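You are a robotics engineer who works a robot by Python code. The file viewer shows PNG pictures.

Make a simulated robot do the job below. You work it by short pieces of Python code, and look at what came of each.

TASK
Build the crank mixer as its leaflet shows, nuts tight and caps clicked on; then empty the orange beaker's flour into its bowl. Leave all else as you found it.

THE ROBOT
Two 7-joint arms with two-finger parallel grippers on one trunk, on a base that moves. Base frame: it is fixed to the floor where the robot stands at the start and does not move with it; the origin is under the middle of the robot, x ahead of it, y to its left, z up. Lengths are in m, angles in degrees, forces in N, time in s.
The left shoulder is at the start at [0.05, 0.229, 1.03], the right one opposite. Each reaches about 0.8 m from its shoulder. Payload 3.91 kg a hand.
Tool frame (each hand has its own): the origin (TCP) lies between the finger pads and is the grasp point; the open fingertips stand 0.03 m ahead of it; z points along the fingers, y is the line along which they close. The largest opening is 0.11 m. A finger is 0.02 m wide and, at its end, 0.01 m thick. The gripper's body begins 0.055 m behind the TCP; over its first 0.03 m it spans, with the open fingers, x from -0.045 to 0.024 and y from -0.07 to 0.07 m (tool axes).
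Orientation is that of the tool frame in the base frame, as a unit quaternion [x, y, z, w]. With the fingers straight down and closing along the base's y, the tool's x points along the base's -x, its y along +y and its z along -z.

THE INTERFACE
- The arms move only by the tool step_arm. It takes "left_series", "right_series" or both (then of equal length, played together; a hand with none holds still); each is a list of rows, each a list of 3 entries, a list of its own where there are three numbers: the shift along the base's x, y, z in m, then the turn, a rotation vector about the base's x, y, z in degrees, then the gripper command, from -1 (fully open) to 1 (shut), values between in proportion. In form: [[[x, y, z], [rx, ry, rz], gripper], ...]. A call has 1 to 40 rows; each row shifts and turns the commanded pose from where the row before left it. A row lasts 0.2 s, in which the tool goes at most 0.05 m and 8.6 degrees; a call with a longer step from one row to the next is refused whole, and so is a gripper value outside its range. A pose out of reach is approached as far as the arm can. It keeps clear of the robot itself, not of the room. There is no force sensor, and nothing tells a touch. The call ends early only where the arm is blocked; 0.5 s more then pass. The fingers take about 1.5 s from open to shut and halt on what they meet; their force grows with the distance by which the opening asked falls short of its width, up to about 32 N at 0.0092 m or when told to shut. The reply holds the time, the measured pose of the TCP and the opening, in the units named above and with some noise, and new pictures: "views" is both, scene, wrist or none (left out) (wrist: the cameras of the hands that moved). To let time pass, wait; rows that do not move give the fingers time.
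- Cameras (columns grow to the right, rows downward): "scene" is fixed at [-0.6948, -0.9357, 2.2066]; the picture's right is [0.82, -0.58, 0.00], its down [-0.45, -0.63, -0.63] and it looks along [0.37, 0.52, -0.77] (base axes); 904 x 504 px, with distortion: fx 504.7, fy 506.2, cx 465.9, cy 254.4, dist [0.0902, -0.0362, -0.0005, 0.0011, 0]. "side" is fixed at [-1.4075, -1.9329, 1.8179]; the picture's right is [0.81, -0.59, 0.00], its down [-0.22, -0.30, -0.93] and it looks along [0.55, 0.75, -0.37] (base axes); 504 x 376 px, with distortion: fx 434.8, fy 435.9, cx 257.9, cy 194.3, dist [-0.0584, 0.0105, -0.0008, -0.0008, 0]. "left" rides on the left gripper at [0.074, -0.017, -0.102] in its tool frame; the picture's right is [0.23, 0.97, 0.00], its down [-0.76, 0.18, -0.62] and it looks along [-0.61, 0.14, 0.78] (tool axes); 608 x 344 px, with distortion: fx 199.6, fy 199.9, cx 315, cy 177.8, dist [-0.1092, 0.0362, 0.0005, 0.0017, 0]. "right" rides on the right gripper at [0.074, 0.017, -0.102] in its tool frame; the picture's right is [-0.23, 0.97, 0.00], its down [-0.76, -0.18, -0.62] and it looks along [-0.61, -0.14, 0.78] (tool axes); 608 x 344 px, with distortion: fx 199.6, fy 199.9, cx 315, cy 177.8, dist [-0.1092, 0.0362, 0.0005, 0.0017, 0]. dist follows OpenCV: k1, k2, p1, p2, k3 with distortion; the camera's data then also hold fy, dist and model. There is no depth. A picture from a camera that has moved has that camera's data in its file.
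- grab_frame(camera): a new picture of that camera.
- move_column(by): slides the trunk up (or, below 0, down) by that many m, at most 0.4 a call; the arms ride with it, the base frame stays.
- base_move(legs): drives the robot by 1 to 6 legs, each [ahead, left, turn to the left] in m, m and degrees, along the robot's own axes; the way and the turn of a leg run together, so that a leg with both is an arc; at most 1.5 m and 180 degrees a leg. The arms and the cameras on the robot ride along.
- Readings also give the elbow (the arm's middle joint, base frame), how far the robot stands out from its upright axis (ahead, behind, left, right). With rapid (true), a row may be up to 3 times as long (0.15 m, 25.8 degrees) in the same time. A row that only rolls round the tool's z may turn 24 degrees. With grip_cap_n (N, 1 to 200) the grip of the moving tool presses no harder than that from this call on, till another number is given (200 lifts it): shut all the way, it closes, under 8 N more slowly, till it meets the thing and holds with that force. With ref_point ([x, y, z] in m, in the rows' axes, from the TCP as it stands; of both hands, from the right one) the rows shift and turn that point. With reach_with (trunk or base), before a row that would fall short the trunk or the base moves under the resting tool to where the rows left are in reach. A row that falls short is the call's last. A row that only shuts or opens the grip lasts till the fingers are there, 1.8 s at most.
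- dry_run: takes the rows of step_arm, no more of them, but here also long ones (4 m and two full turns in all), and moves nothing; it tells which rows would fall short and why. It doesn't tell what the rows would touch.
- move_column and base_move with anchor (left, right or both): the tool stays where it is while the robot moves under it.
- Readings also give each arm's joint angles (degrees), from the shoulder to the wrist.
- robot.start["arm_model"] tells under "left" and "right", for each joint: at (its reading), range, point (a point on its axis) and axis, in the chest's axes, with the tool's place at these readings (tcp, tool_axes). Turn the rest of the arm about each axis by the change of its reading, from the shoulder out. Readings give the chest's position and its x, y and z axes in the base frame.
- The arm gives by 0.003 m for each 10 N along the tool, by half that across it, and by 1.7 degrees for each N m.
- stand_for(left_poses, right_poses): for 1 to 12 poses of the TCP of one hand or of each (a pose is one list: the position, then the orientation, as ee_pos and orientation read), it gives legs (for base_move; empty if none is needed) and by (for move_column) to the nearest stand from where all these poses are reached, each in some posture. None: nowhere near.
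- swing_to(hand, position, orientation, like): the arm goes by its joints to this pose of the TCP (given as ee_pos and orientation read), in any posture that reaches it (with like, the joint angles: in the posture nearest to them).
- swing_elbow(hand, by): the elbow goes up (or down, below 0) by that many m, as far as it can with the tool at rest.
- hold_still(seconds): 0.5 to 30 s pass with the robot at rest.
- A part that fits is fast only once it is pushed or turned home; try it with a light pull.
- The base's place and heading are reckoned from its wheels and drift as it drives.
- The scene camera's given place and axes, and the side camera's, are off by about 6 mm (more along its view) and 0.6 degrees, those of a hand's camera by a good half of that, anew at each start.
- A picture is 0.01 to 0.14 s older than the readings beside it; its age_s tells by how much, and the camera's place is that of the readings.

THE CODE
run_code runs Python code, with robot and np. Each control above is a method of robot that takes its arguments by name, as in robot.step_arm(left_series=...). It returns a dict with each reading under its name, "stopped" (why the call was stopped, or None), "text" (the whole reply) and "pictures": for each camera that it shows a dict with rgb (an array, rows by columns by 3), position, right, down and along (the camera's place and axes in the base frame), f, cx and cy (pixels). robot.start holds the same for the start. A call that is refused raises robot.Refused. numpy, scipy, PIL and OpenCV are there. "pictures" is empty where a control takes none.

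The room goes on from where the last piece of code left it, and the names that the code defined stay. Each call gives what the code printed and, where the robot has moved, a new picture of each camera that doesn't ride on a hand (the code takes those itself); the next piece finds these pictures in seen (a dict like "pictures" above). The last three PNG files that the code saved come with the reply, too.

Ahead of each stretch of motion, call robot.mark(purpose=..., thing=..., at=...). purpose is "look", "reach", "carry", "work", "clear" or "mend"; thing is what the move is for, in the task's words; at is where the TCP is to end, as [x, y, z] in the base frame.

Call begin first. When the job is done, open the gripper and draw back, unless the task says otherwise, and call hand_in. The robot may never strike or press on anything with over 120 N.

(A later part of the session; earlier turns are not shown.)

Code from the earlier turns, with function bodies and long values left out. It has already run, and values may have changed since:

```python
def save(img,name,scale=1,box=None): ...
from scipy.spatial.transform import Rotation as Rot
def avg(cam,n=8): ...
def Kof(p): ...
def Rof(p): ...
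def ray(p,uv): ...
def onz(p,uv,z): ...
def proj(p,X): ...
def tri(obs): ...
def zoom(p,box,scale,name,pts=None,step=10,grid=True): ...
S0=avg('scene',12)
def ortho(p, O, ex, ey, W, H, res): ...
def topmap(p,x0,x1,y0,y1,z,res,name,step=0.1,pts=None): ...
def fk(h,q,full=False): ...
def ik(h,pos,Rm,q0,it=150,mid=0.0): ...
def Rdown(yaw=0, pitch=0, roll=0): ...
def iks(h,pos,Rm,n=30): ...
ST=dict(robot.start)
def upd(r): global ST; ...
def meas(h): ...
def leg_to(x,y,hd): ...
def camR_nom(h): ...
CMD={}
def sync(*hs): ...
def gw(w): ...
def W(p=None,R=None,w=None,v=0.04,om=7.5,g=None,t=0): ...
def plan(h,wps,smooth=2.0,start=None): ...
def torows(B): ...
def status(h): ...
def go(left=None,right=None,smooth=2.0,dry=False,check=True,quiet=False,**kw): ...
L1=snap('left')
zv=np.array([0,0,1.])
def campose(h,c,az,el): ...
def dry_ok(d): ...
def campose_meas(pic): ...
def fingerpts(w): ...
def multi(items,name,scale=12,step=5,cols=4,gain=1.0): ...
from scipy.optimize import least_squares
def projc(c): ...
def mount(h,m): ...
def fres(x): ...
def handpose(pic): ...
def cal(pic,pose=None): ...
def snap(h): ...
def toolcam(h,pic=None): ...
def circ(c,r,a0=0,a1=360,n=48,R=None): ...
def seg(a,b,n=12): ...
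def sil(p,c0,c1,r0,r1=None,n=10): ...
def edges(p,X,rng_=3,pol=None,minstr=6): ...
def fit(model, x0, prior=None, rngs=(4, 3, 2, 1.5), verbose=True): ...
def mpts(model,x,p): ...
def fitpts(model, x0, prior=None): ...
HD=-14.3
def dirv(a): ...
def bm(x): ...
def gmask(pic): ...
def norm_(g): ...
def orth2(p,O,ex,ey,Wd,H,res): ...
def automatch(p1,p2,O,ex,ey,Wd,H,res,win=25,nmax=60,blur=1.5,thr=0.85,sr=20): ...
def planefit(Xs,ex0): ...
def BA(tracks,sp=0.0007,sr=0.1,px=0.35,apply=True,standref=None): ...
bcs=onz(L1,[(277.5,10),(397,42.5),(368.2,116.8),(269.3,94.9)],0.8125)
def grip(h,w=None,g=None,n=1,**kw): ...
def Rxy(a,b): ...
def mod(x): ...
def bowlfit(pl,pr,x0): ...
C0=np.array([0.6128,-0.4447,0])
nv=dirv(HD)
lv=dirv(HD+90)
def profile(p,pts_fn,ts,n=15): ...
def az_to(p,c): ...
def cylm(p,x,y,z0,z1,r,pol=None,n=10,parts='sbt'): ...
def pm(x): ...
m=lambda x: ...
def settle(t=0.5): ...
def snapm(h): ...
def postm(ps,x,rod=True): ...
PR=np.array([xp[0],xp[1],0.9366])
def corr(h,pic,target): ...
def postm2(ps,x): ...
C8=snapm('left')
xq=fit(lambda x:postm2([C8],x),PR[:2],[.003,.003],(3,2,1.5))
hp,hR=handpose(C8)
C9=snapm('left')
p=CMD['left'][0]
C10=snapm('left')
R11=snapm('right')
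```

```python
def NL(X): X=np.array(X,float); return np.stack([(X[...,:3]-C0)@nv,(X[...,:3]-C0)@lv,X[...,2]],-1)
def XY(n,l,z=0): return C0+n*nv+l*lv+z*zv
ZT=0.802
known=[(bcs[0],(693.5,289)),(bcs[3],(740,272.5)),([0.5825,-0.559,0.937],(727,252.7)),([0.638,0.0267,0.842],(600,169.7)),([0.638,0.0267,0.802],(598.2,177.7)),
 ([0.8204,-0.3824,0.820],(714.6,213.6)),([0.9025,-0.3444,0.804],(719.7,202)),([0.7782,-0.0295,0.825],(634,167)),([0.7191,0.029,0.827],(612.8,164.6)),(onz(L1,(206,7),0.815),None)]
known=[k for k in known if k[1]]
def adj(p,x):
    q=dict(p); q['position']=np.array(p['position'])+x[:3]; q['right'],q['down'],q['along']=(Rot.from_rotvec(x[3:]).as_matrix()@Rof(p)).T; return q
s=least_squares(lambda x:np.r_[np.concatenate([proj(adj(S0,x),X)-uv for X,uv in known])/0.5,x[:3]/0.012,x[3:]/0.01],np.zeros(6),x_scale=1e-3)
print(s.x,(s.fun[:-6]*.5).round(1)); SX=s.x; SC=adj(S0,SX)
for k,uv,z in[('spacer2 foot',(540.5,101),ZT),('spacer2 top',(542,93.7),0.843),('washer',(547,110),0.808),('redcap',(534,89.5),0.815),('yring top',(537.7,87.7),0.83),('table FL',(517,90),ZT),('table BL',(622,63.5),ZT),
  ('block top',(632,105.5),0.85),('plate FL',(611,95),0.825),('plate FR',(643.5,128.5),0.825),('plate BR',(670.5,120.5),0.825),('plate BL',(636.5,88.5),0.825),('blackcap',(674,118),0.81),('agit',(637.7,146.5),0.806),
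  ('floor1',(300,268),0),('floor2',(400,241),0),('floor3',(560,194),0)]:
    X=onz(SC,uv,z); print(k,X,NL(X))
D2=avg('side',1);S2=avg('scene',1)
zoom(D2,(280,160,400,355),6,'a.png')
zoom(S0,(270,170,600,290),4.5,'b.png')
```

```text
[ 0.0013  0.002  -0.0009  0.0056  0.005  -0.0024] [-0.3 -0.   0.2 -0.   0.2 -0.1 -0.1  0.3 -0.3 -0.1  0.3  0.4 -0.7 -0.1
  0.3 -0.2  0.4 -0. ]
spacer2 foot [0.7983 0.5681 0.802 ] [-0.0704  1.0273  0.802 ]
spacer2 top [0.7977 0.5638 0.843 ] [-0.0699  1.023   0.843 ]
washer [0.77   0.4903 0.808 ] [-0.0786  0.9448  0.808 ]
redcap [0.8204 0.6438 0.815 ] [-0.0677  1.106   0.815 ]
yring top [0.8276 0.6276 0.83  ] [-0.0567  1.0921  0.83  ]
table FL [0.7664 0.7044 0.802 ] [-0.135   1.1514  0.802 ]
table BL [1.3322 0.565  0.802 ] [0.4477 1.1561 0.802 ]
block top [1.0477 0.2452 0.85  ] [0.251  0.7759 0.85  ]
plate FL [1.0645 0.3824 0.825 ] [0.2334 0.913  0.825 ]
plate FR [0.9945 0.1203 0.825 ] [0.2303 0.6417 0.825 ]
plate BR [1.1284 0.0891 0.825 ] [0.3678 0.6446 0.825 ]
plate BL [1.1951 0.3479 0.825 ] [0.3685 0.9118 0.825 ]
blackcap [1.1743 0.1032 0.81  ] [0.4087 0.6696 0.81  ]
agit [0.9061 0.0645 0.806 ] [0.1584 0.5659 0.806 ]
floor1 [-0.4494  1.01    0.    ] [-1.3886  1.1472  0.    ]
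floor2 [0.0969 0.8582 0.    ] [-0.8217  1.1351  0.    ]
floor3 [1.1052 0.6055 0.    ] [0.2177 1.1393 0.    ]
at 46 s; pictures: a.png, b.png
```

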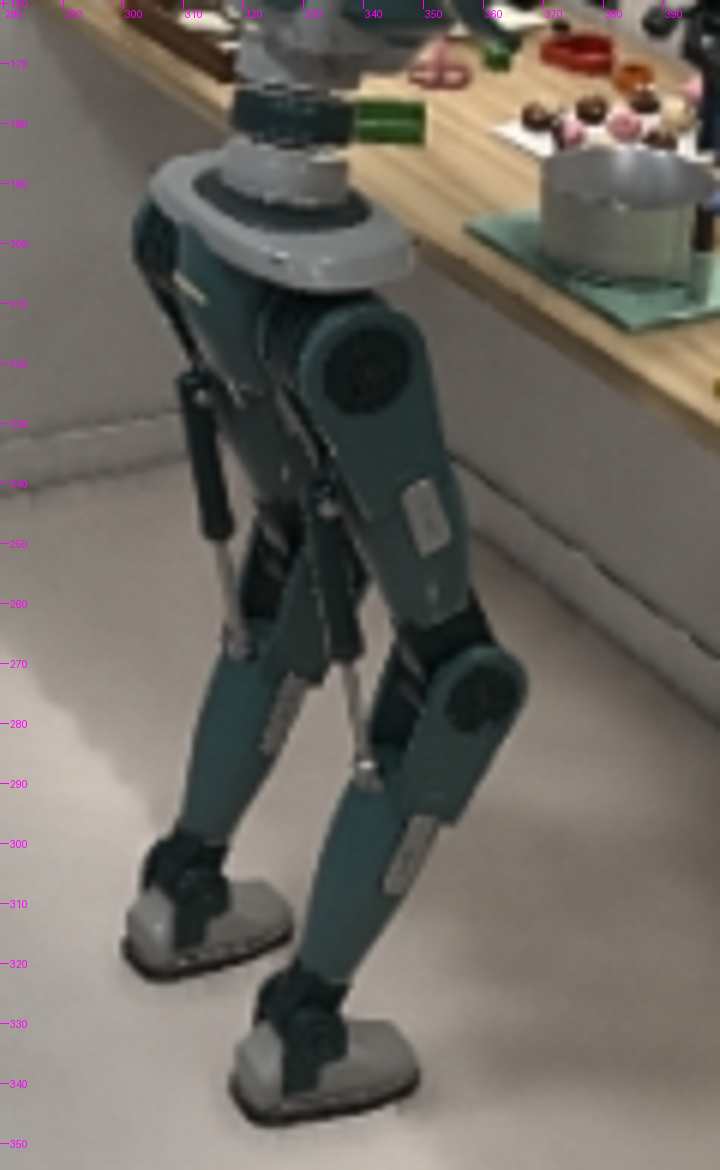

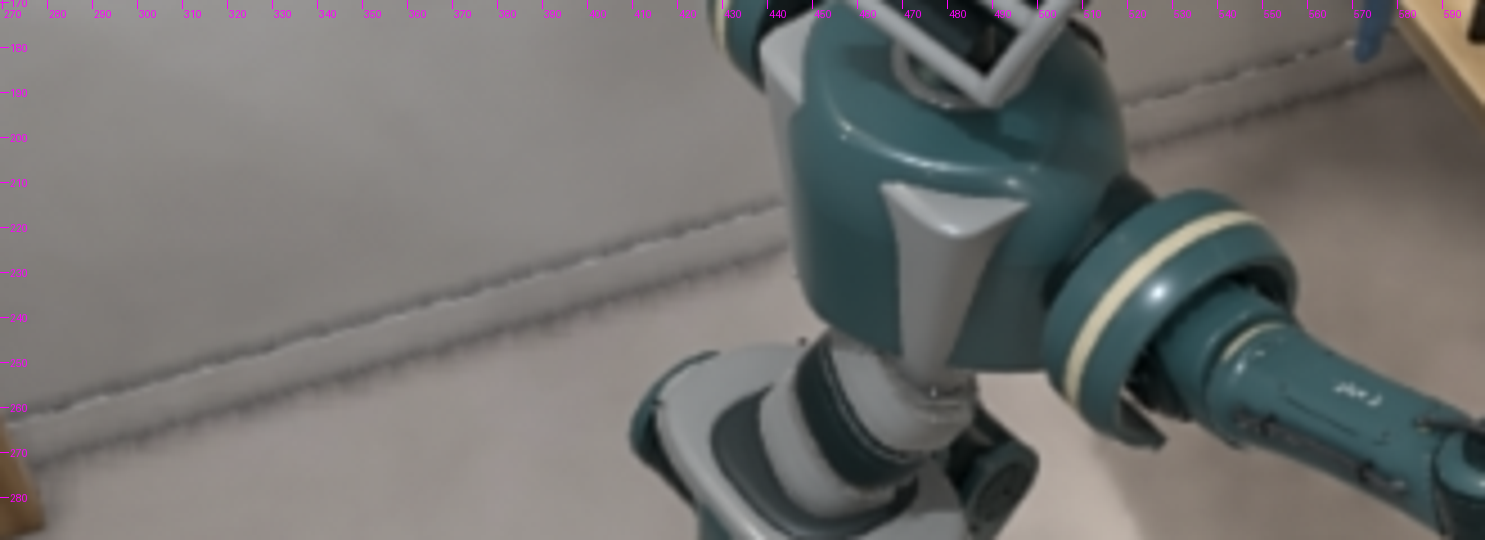

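```python
print('origin now',NL(np.r_[ST['robot x, y, heading'][:2],0]))
def drive(n,l,hd=0):
    X=XY(n,l); b0=list(ST['robot x, y, heading'])
    r=upd(robot.base_move(legs=[leg_to(X[0],X[1],HD+hd)])); b1=ST['robot x, y, heading']
    print('base',b1,NL(np.r_[b1[:2],0]),'t',ST['t'])
    Rz=Rot.from_euler('z',b1[2]-b0[2],degrees=True).as_matrix()
    for h in CMD:
        CMD[h]=(Rz@(CMD[h][0]-[b0[0],b0[1],0])+[b1[0],b1[1],0],Rz@CMD[h][1]); status(h)
    return r
robot.mark(purpose='reach',thing='second black spacer',at=[0.798,0.566,0.85])
drive(-0.36,0.31)
E1=snapm('left');E1r=snapm('right')
save(E1['rgb'],'l.png',2);save(E1r['rgb'],'r.png',2)
```

```text
origin now [-0.3616 -0.011   0.    ]
base [0.3406, -0.05, -13.7] [-0.3613  0.3152  0.    ] t 49.4
left at [ 0.6685 -0.2384  0.9897] meas-cmd mm [ 1.7  0.1 -0.3] rot [0.1 0.1 0.1] w 0.0292 q [  89.   -3.  -99.   90.  -91.   81. -102.] t 49.4
right at [ 0.554  -0.5694  1.1712] meas-cmd mm [-0.7 -2.3 -0.4] rot [-0.1 -0.1 -0.1] w 0.1104 q [ 14. 115.  -9. 110. 115. -88.  15.] t 49.4
snap 32 left pose-cmd mm [ 1.4  0.  -0.2] [0.23 0.15 0.03]
snap 33 right pose-cmd mm [-0.1 -2.2 -0.4] [-0.09 -0.08 -0.05]
at 49 s; pictures: scene, side, l.png, r.png
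```

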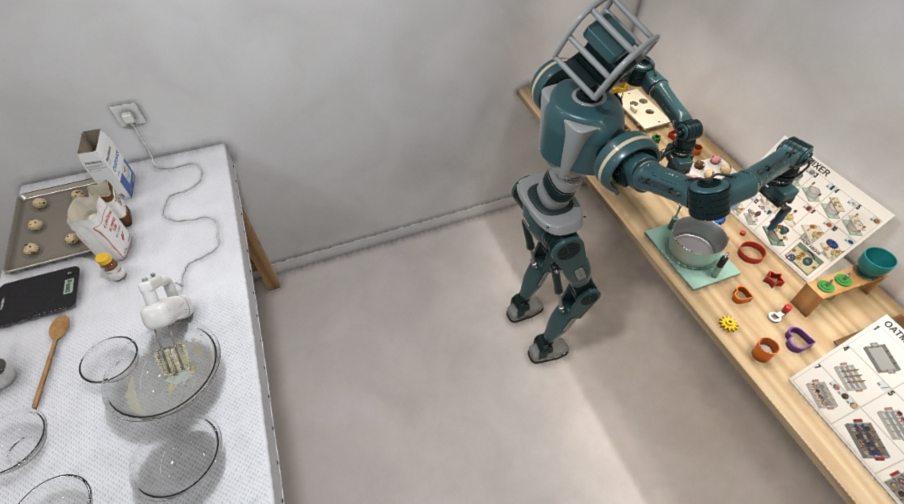

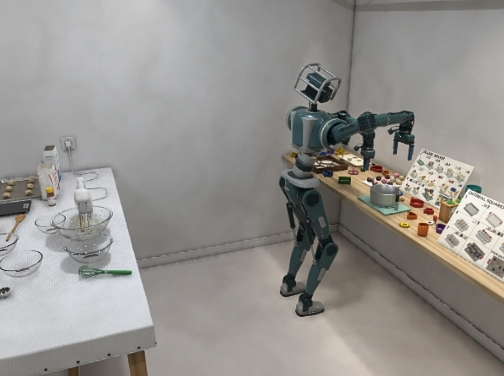

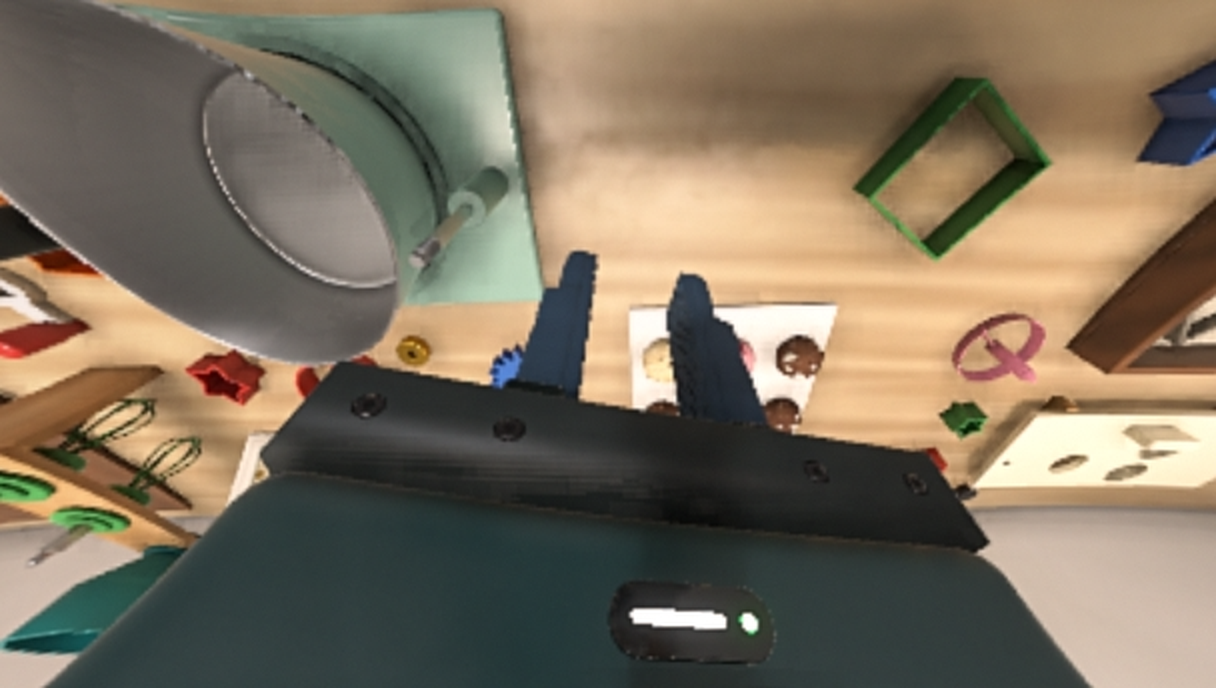

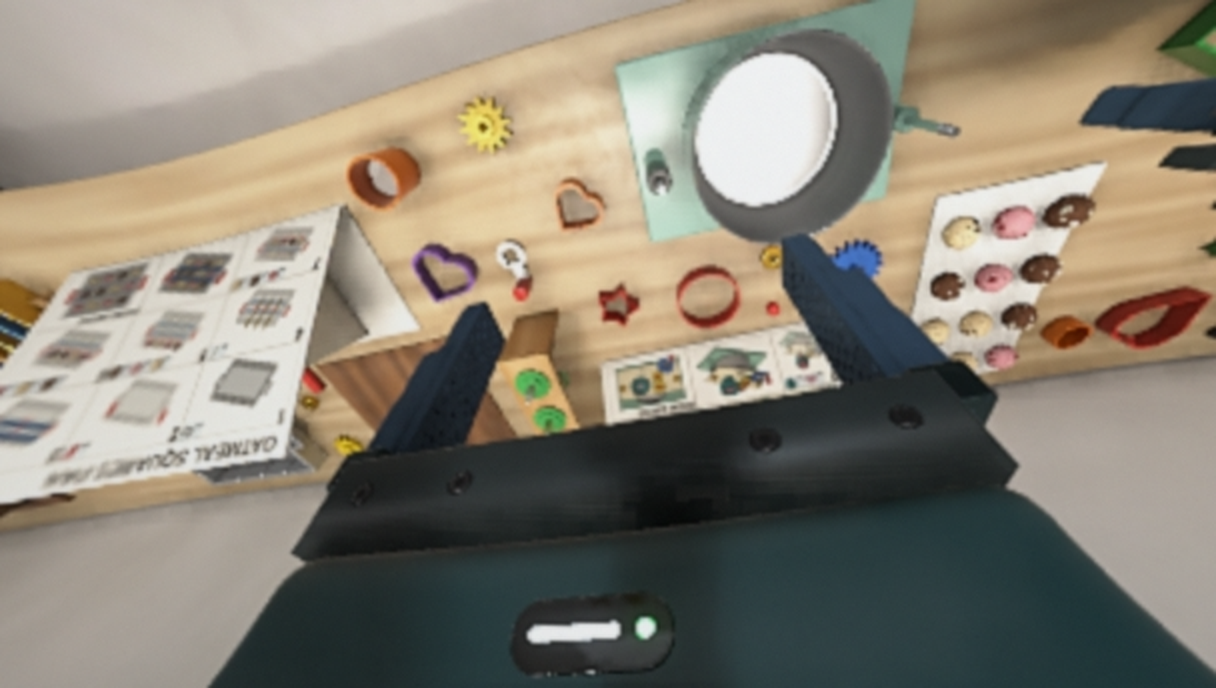

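```python
print('right post in table frame',NL([0.5823,-0.5591,0.9]))
x0=np.r_[onz(E1,(210.5,131),0.937)[:2],0.8155,0.868,0.0105,0.0035,0.9366]; print(x0)
xl=fit(lambda x:postm([E1,E1r],x),x0,[.003,.003,.002,.002,.0005,.0005,.002],(3,2,1.5))
def basem(ps,x,z=0.8125):
    c=np.array([x[0],x[1],z]); n=dirv(x[2]);l=dirv(x[2]+90); a,b=0.0932,0.1383
    E={'F':(c-a*n-b*l,c-a*n+b*l),'B':(c+a*n-b*l,c+a*n+b*l),'L':(c-a*n+b*l,c+a*n+b*l),'R':(c-a*n-b*l,c+a*n-b*l)}
    return [(p,seg(E[k][0]+(E[k][1]-E[k][0])*s0,E[k][0]+(E[k][1]-E[k][0])*s1,20)) for p,k,s0,s1 in ps]
ps=[(E1,'F',0.5,0.97),(E1,'L',0.03,0.95),(E1,'B',0.7,0.97),(E1r,'F',0.03,0.9),(E1r,'R',0.03,0.97),(E1r,'B',0.03,0.22)]
xb=fit(lambda x:basem(ps,x),[0.6128,-0.4447,HD],[.02,.02,2],(6,4,3,2,1.5))
print('post from base',np.array([xb[0],xb[1],0])+0.1178*dirv(xb[2]+90))
zoom(E1,(170,0,290,160),6,'a.png',np.vstack([mpts(lambda x:postm([E1],x),xl,E1),mpts(lambda x:basem(ps,x),xb,E1)]))
zoom(E1r,(300,0,490,130),6,'b.png',np.vstack([mpts(lambda x:postm([E1r],x),xl,E1r),mpts(lambda x:basem(ps,x),xb,E1r)]))
```

```text
right post in table frame [-0.0013 -0.1184  0.9   ]
[ 0.644  -0.3261  0.8155  0.868   0.0105  0.0035  0.9366]
fit [ 0.6433 -0.3276  0.8143  0.8676  0.0102  0.0035  0.9352] sd mm [0.08 0.13 0.85 0.53 0.12 0.09 0.33] n 116 med px 0.27
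fit [  0.6138  -0.4422 -14.1212] sd mm [ 0.11  0.16 69.07] n 108 med px 0.37
post from base [ 0.6426 -0.328   0.    ]
at 49 s; pictures: a.png, b.png
```

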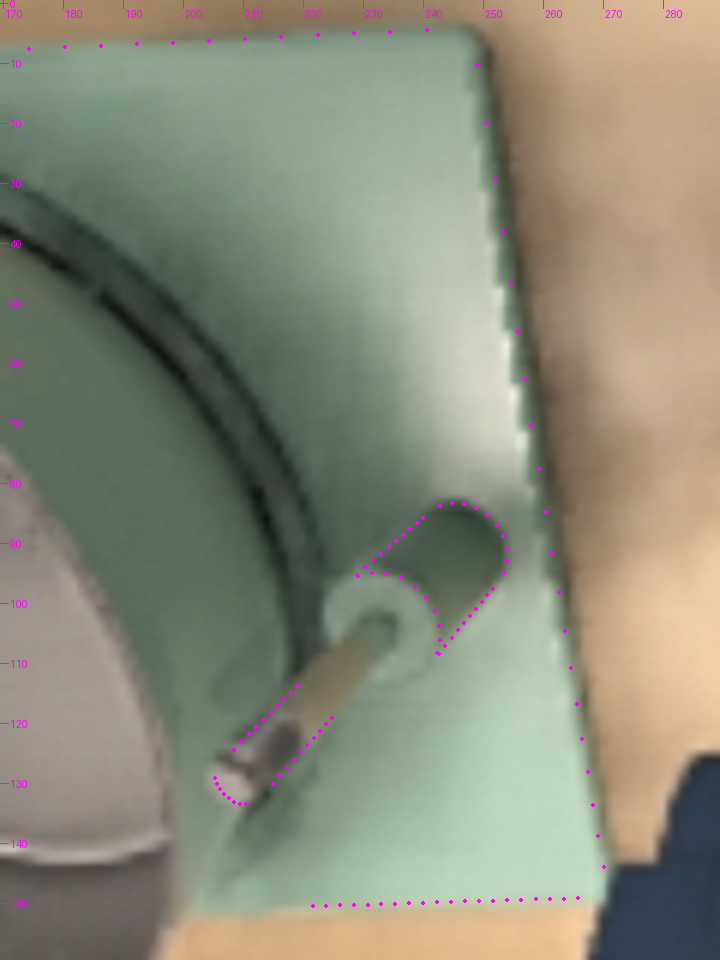

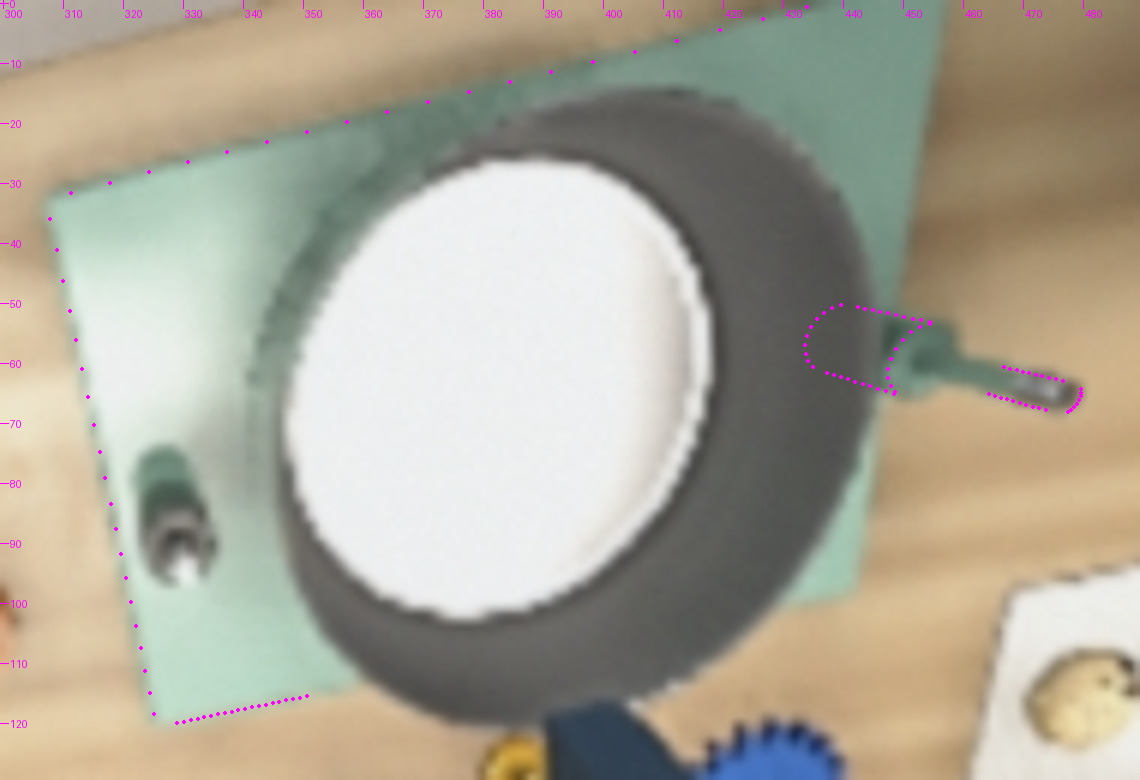

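```python
def setframe(x,y,hd):
    global C0,HD,nv,lv
    C0=np.array([x,y,0.]);HD=hd;nv=dirv(hd);lv=dirv(hd+90)
setframe(0.6141,-0.4420,-14.12)
PL=np.array([0.6433,-0.3276,0.936])
def chest(): return np.array(ST['chest position']),np.array(ST['chest axes']).T
def simq(h,wps,every=2):
    B=plan(h,wps); c,Rc=chest(); q=np.array(ST[h+'_joint angles'],float)
    for b in B[::every].tolist()+[B[-1].tolist()]:
        b=np.array(b); q,e1,e2=ik(h,Rc.T@(b[:3]-c),Rc.T@Rot.from_quat(b[3:7]).as_matrix(),q,40)
        el=c+Rc@fk(h,q,True)[2][3]; print(NL(b[:3]).round(3),q.round(0),'elbow',NL(el).round(2),round(e1,3))
wp=[W(XY(0.02,0.55,1.0),Rdown(HD+35),v=0.045),W(XY(-0.05,0.90,0.98),Rdown(HD+85),w=0.04,v=0.045),W(XY(-0.07,1.024,0.94),Rdown(HD+90),v=0.035)]
simq('left',wp,4)
go(left=wp)
print('elbow',NL(ST['left_elbow']))
E2=snapm('left'); save(E2['rgb'],'l.png',2.5,(0,0,608,240))
```

```text
[0.001 0.21  0.99 ] [  90.   -3. -100.   90.  -90.   80. -101.] elbow [-0.    0.51  1.23] 0.0
[0.009 0.34  0.994] [  93.   21. -102.  110.  -91.   79.  -87.] elbow [-0.02  0.63  1.24] 0.0
[0.018 0.513 0.999] [  93.   53. -102.  121.  -94.   81.  -83.] elbow [-0.11  0.78  1.24] 0.0
[-0.007  0.684  0.992] [ 87.  83. -97. 119. -95.  81. -89.] elbow [-0.26  0.85  1.23] 0.0
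[-0.041  0.854  0.983] [ 79.  97. -91. 101. -91.  78. -98.] elbow [-0.33  0.85  1.24] 0.0
[-0.065  0.993  0.95 ] [  70.   93.  -91.   69.  -81.   71. -117.] elbow [-0.31  0.85  1.23] 0.0
[-0.07   1.024  0.94 ] [  65.   90.  -87.   59.  -78.   71. -124.] elbow [-0.3   0.85  1.23] 0.0
left at [0.7966 0.5688 0.9407] meas-cmd mm [0.6 0.7 0.7] rot [-0.2  0.  -0. ] w 0.0393 q [  82.   90. -104.   59.  -78.   71. -124.] t 54.4
elbow [-0.2944  0.8511  1.2265]
snap 34 left pose-cmd mm [ 1.1 -0.3  0.7] [-0.21  0.06  0.08]
at 54 s; pictures: scene, side, l.png
```

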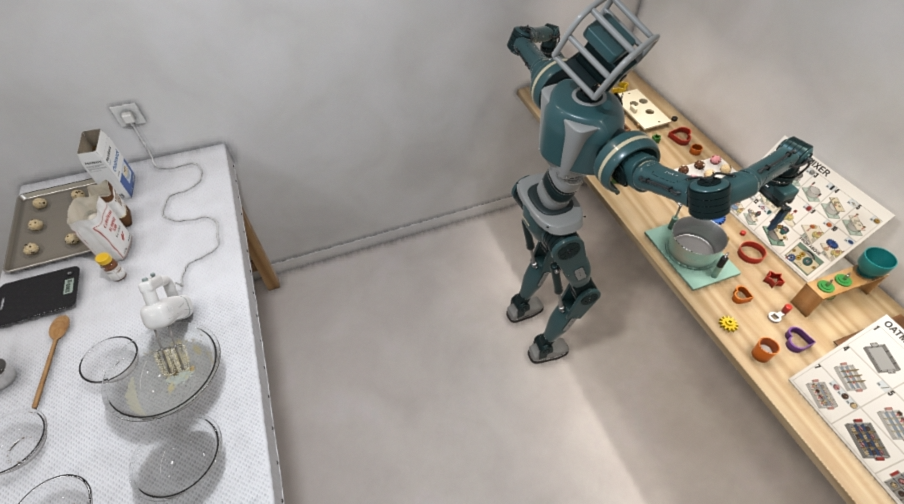

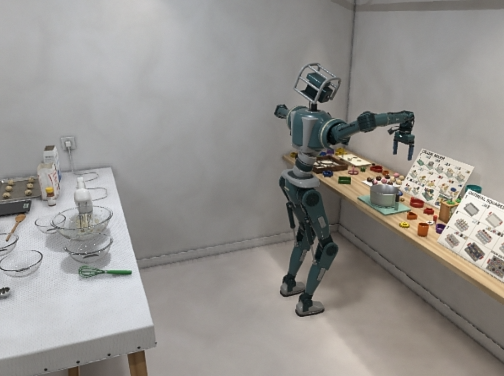

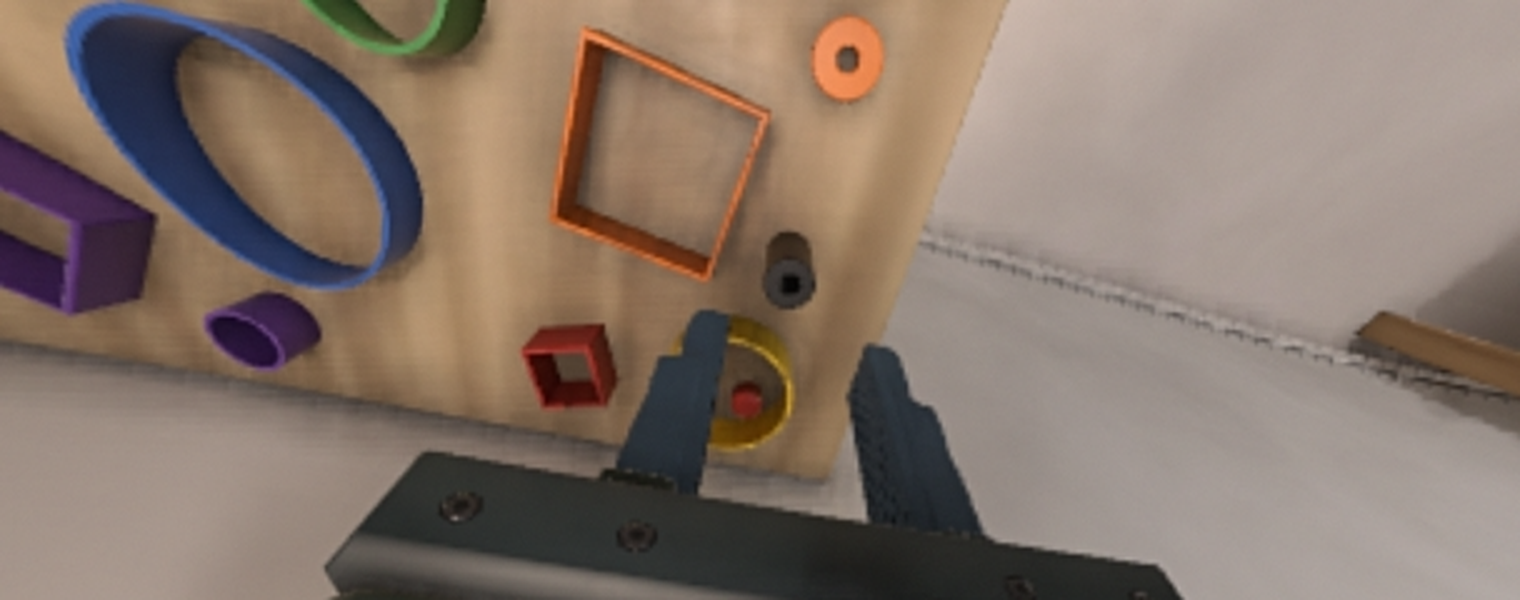

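```python
x0=onz(E2,(316,113.5),0.8425)[:2]
m=lambda x: cylm(E2,x[0],x[1],0.8015,0.8425,0.0106)
xs=fit(m,x0,[.005,.005],(3,2,1.5)); print(NL(np.r_[xs,0]))
print('orange edge',NL(onz(E2,[(308,46),(284,112)],0.827)))
print('washer',NL(onz(E2,(339,23.5),0.81)),'cap',NL(onz(E2,(298.5,161),0.815)),'table end',NL(onz(E2,[(331,191),(200,168)],ZT)))
zoom(E2,(255,85,335,190),10,'a.png',mpts(m,xs,E2))
```

```text
fit [0.7975 0.571 ] sd mm [0.11 0.17] n 40 med px 0.13
[-0.0693  1.0271  0.    ]
orange edge [[-0.0489  0.9698  0.827 ]
 [-0.0365  1.0386  0.827 ]]
washer [-0.0736  0.9454  0.81  ] cap [-0.0648  1.1075  0.815 ] table end [[-0.128   1.1624  0.802 ]
 [ 0.0808  1.162   0.802 ]]
at 54 s; pictures: a.png
```

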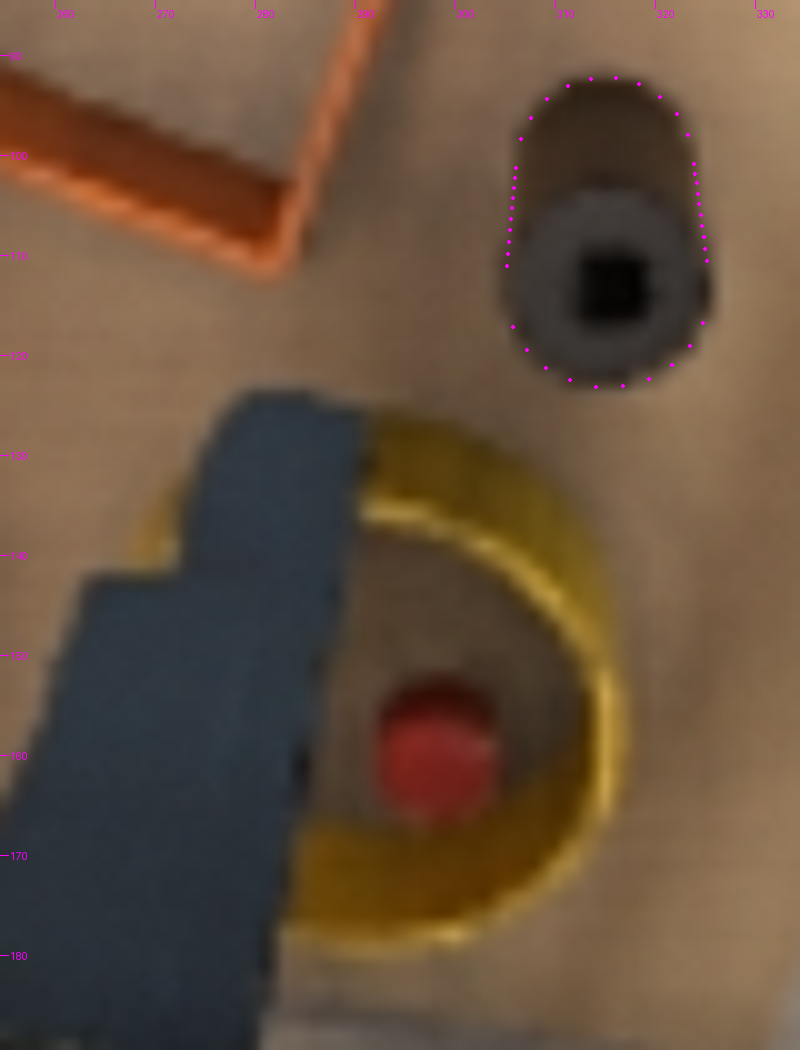

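```python
sp=np.array([xs[0],xs[1],0.853]); Rs=Rdown(HD+80)
go(left=[W(sp+[0,0,0.03],Rs,w=0.032,v=0.03),W(sp,v=0.012)])
E3=snapm('left')
m=lambda x: cylm(E3,x[0],x[1],0.8015,0.8425,0.0106)
xs2=fit(m,xs,[.005,.005],(3,2,1.5)); hp,hR=handpose(E3); print('in tool',(np.r_[xs2,0.8015]-hp)@hR*1000)
zoom(E3,(265,90,365,200),8,'a.png',mpts(m,xs2,E3))
```

```text
left at [0.7971 0.5724 0.8525] meas-cmd mm [-0.4  1.4 -0.5] rot [-0.2  0.1  0.2] w 0.032 q [  66.   79. -110.   46.  -60.   57. -142.] t 56.4
snap 35 left pose-cmd mm [ 0.   0.4 -0.2] [-0.21  0.11  0.19]
fit [0.798  0.5702] sd mm [0.08 0.13] n 38 med px 0.21
in tool [ 0.6787 -1.0086 51.2632]
at 56 s; pictures: scene, side, a.png
```

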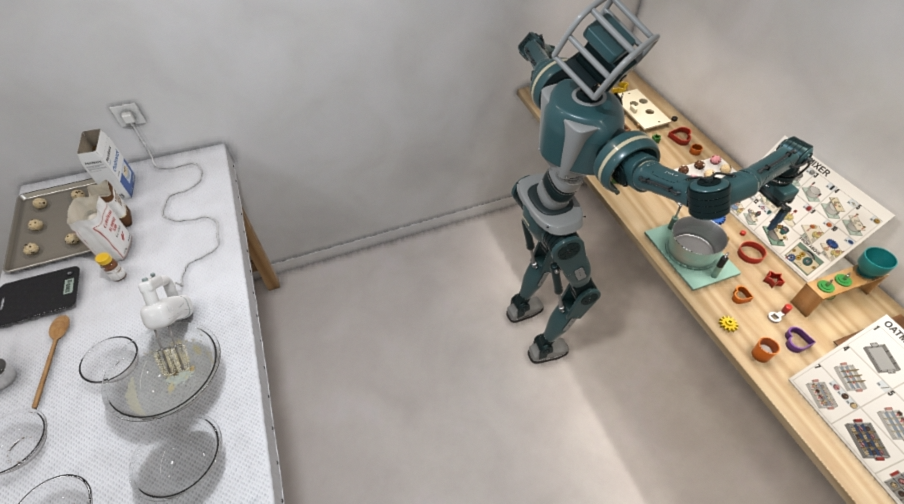

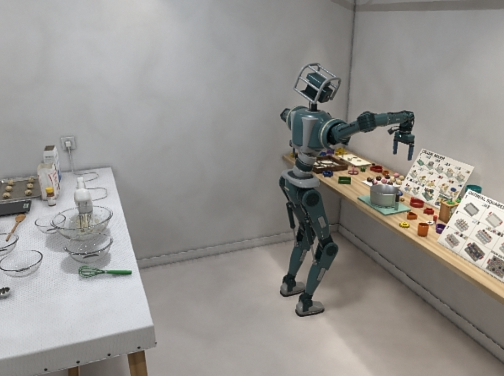

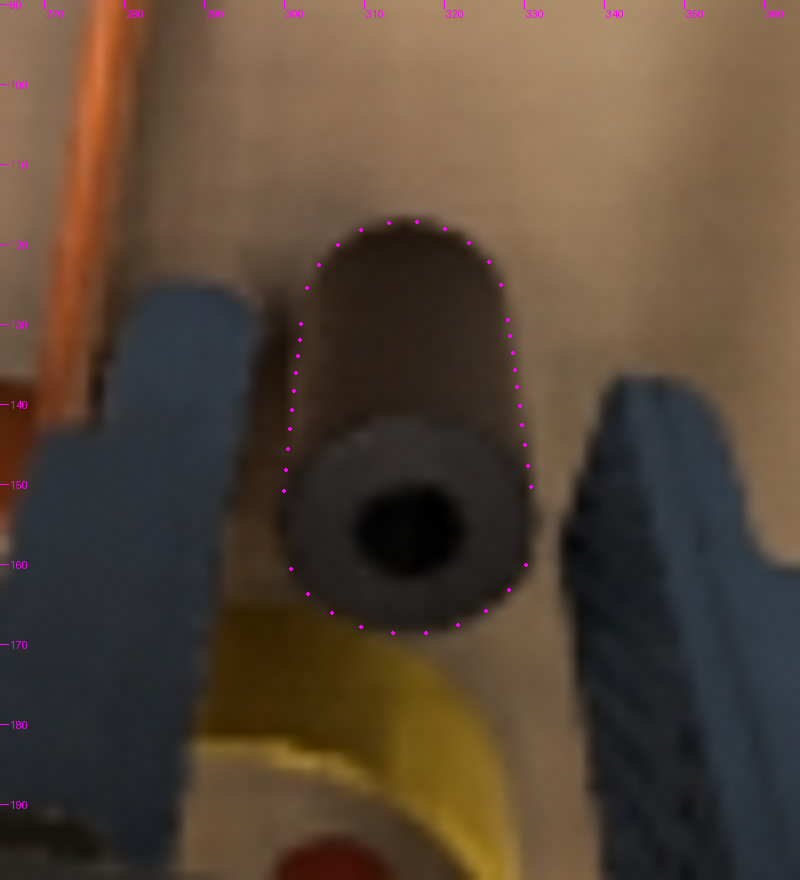

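```python
grip('left',g=1)
HB=0.0513
robot.mark(purpose='carry',thing='second black spacer',at=[PL[0],PL[1],0.868+HB])
Rs=Rdown(HD+0)
go(left=[W(sp+[0,0,0.07],v=0.03),W(XY(-0.05,0.90,0.99),Rdown(HD+80),v=0.045),W(XY(0.02,0.55,1.02),Rdown(HD+35),v=0.045),W(XY(0.0,0.16,1.025),Rs,v=0.045),W(PL+[0,0,HB+0.02],v=0.025),W(PL+[0,0,HB+0.005],v=0.007)])
def postoff(h,P,pic=None,other=None,z0=0.878,z1=0.905):
    ps=[pic]+([other] if other is not None else [])
    xq=fit(lambda x:postm2(ps,x),P[:2],[.003,.003],(4,3,2,1.5))
    hp,hR=handpose(pic); print('post',xq,'off',(xq-hp[:2])*1000,'hand',hp); return xq
def inhand(pic,x0,r,z0,z1,parts='sbt'):
    tc=toolcam(pic['hand'],pic)
    def m(x):
        out=[]
        if 's' in parts: out+=[(tc,s_) for s_ in sil(tc,[x[0],x[1],z0],[x[0],x[1],z0-0.012],r)]
        a=az_to(tc,[x[0],x[1],0])
        if 'b' in parts: out.append((tc,circ([x[0],x[1],z0],r,a-70,a+70,14)))
        if 't' in parts: out.append((tc,circ([x[0],x[1],z1],r,a+135,a+225,10)))
        return out
    x=fit(m,x0,[.003,.003],(3,2,1.5)); return x,mpts(m,x,tc)
E4=snapm('left');E4r=snapm('right')
xh,pp=inhand(E4,[0.0007,0],0.0106,HB,HB-0.041)
xq=postoff('left',PL,E4)
hp,hR=handpose(E4); print('need',(xq-(hp+hR@np.r_[xh,HB])[:2])*1000)
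multi([(E4,(285,75,355,175),np.vstack([pp,mpts(lambda x:postm2([E4],x),xq,E4)])),(E4r,(440,20,510,120))],'a.png',9)
```

```text
left at [0.7972 0.5724 0.8525] meas-cmd mm [-0.3  1.4 -0.5] rot [-0.2  0.1  0.2] w 0.0195 q [  66.   79. -110.   46.  -60.   57. -142.] t 57.2
left at [ 0.6438 -0.3254  0.9938] meas-cmd mm [0.5 2.2 1.5] rot [-0.1  0.2  0.1] w 0.0195 q [ 85. -20. -95.  68. -93.  85. -92.] t 63.3
snap 36 left pose-cmd mm [0.5 1.9 0.7] [-0.07  0.18  0.15]
snap 37 right pose-cmd mm [ 0.7 -2.2 -0.4] [-0.11 -0.13 -0.06]
fit [ 0.001  -0.0001] sd mm [0.11 0.1 ] n 40 med px 0.13
fit [ 0.6421 -0.3274] sd mm [0.19 0.09] n 60 med px 0.13
post [ 0.6421 -0.3274] off [-1.7089 -1.7497] hand [ 0.6438 -0.3257  0.993 ]
need [-0.591  -1.7886]
at 63 s; pictures: scene, side, a.png
```

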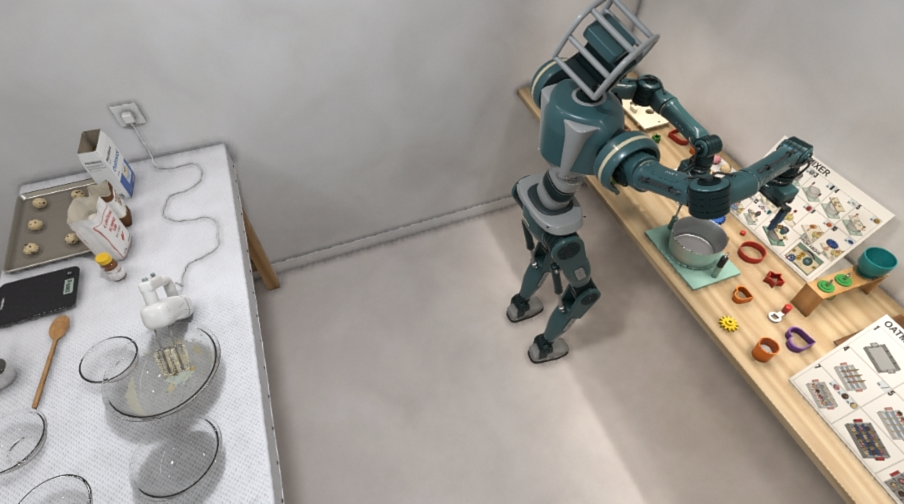

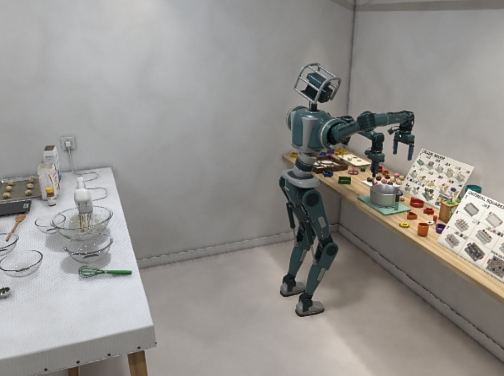

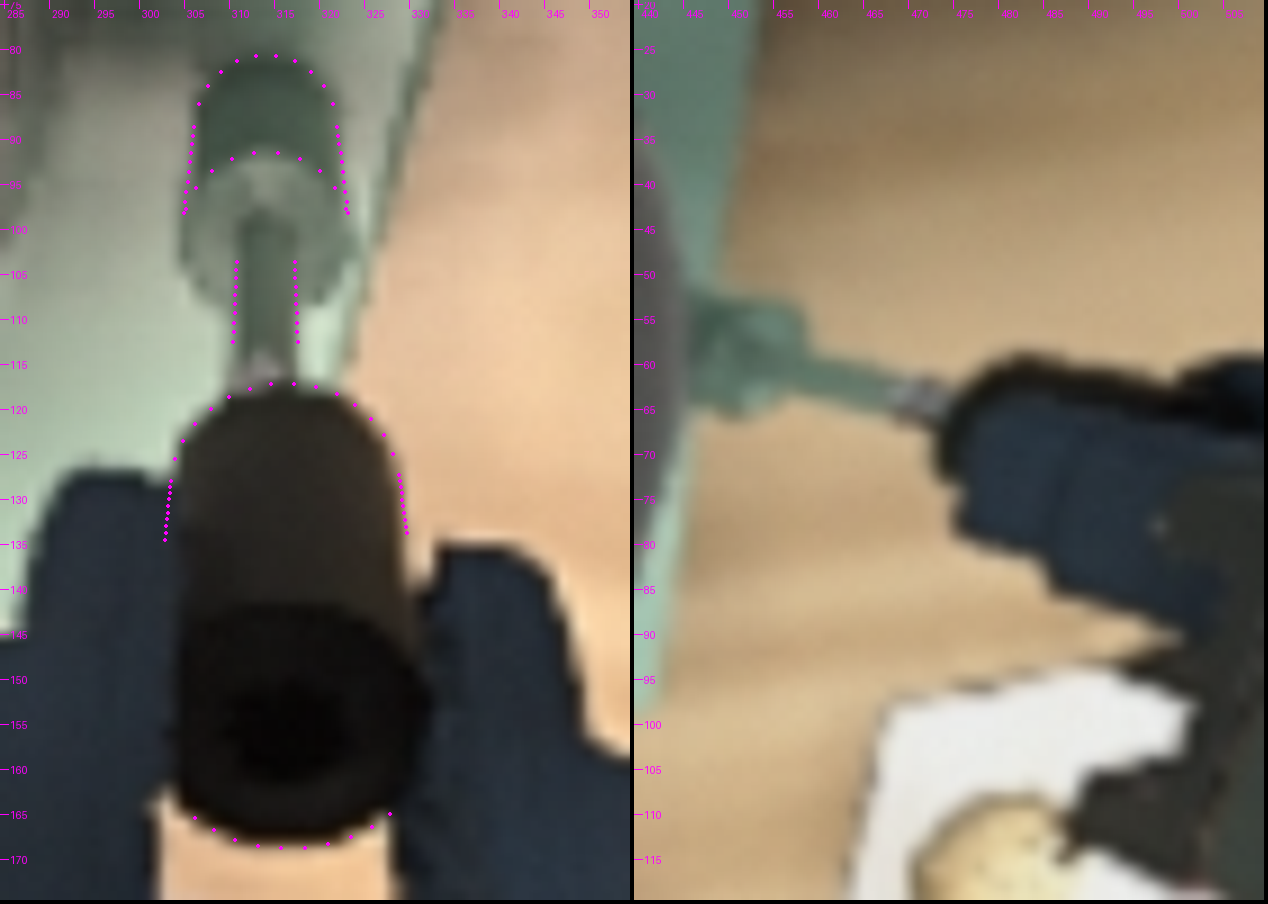

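```python
p=CMD['left'][0]
go(left=[W(p+[-0.0005,-0.0018,-0.002],v=0.002),W(p+[-0.0005,-0.0018,-0.014],v=0.004)],smooth=0.5)
E5=snapm('left')
xq=postoff('left',PL,E5)
multi([(E5,(285,75,355,175))],'a.png',7)
```

```text
left at [ 0.643  -0.327   0.9779] meas-cmd mm [ 0.2  2.4 -0.4] rot [ 0.   0.3 -0. ] w 0.0195 q [ 84. -21. -96.  66. -94.  84. -93.] t 64.7
snap 38 left pose-cmd mm [-0.1  1.3  0.1] [0.04 0.48 0.1 ]
fit [ 0.6413 -0.3276] sd mm [0.2  0.09] n 58 med px 0.25
post [ 0.6413 -0.3276] off [-1.4017  0.5043] hand [ 0.6427 -0.3281  0.9784]
at 65 s; pictures: scene, side, a.png
```

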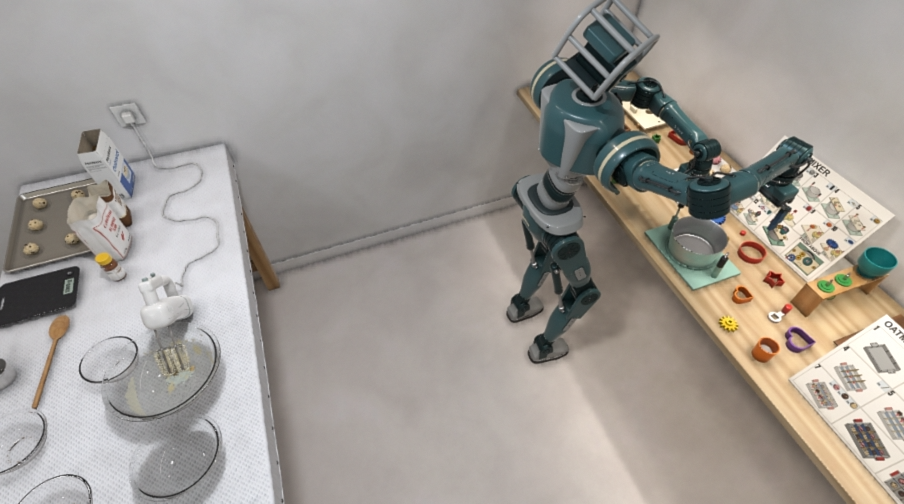

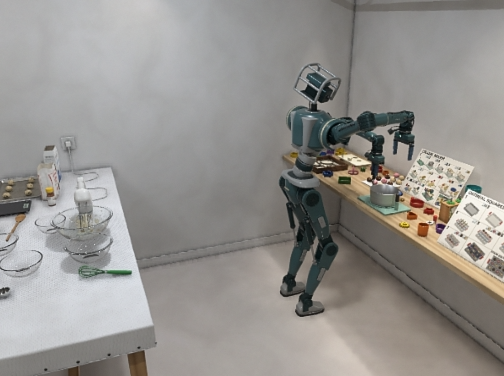

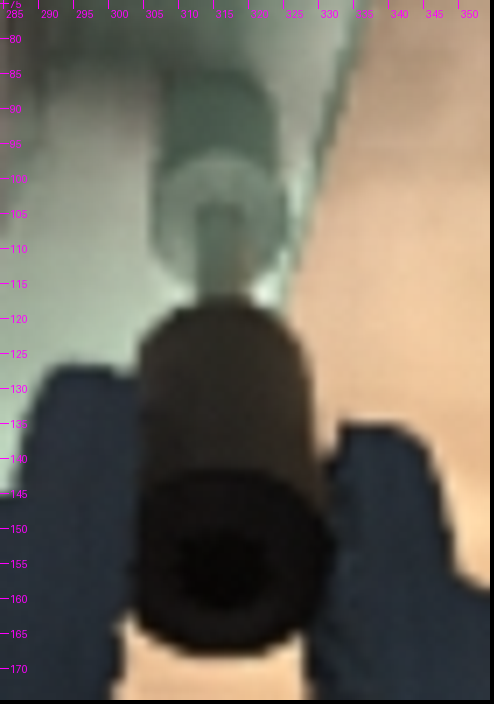

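```python
p=CMD['left'][0]
go(left=[W([p[0],p[1],0.9215],v=0.015)],smooth=1)
robot.mark(purpose='clear',thing='second black spacer',at=[p[0],p[1],1.0])
grip('left',w=0.029)
go(left=[W([p[0],p[1],0.985],v=0.03),W(XY(0.02,0.17,1.02))],smooth=1.5)
E6=snapm('left');E6r=snapm('right')
multi([(E6,(190,50,330,150)),(E6r,(380,10,520,110))],'a.png',5,step=10)
robot.mark(purpose='reach',thing='top plate',at=XY(0.251,0.776,0.86).tolist())
drive(-0.32,0.52)
F1=snapm('left');F1r=snapm('right')
save(F1['rgb'],'l.png',2.5,(0,0,608,270));save(F1r['rgb'],'r.png',2.5,(0,0,608,240))
```

```text
left at [ 0.6431 -0.3282  0.9223] meas-cmd mm [0.3 1.2 0.8] rot [ 0.   0.3 -0. ] w 0.0195 q [  78.  -22. -101.   63.  -96.   79.  -94.] t 66.1
left at [ 0.6458 -0.3278  0.9218] meas-cmd mm [3.  1.6 0.3] rot [ 0.   0.3 -0. ] w 0.0286 q [  78.  -22. -101.   62.  -97.   79.  -94.] t 66.8
left at [ 0.6739 -0.2799  1.02  ] meas-cmd mm [-1.1  2.1 -0. ] rot [ 0.   0.3 -0. ] w 0.0286 q [ 89. -10. -93.  78. -90.  87. -92.] t 68.5
snap 39 left pose-cmd mm [-0.3  1.6  0.3] [-0.04  0.37  0.  ]
snap 40 right pose-cmd mm [ 0.5 -1.8 -0.4] [-0.1  -0.14 -0.06]
base [0.4262, 0.1369, -14.2] [-0.3234  0.5156  0.    ] t 71.2
left at [ 0.7645 -0.0924  1.0202] meas-cmd mm [6.1 5.9 0.2] rot [-0.2  0.4  0.1] w 0.0286 q [ 89. -10. -93.  78. -90.  87. -92.] t 71.2
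right at [ 0.6421 -0.3814  1.1712] meas-cmd mm [ 6.5  0.9 -0.4] rot [-0.1 -0.1  0.1] w 0.1104 q [ 14. 116.  -9. 110. 116. -87.  14.] t 71.2
snap 41 left pose-cmd mm [6.  5.9 0.8] [-0.08  0.44  0.15]
snap 42 right pose-cmd mm [ 6.9  1.4 -0.6] [-0.09 -0.13  0.13]
at 71 s; pictures: scene, side, a.png, l.png, r.png
```

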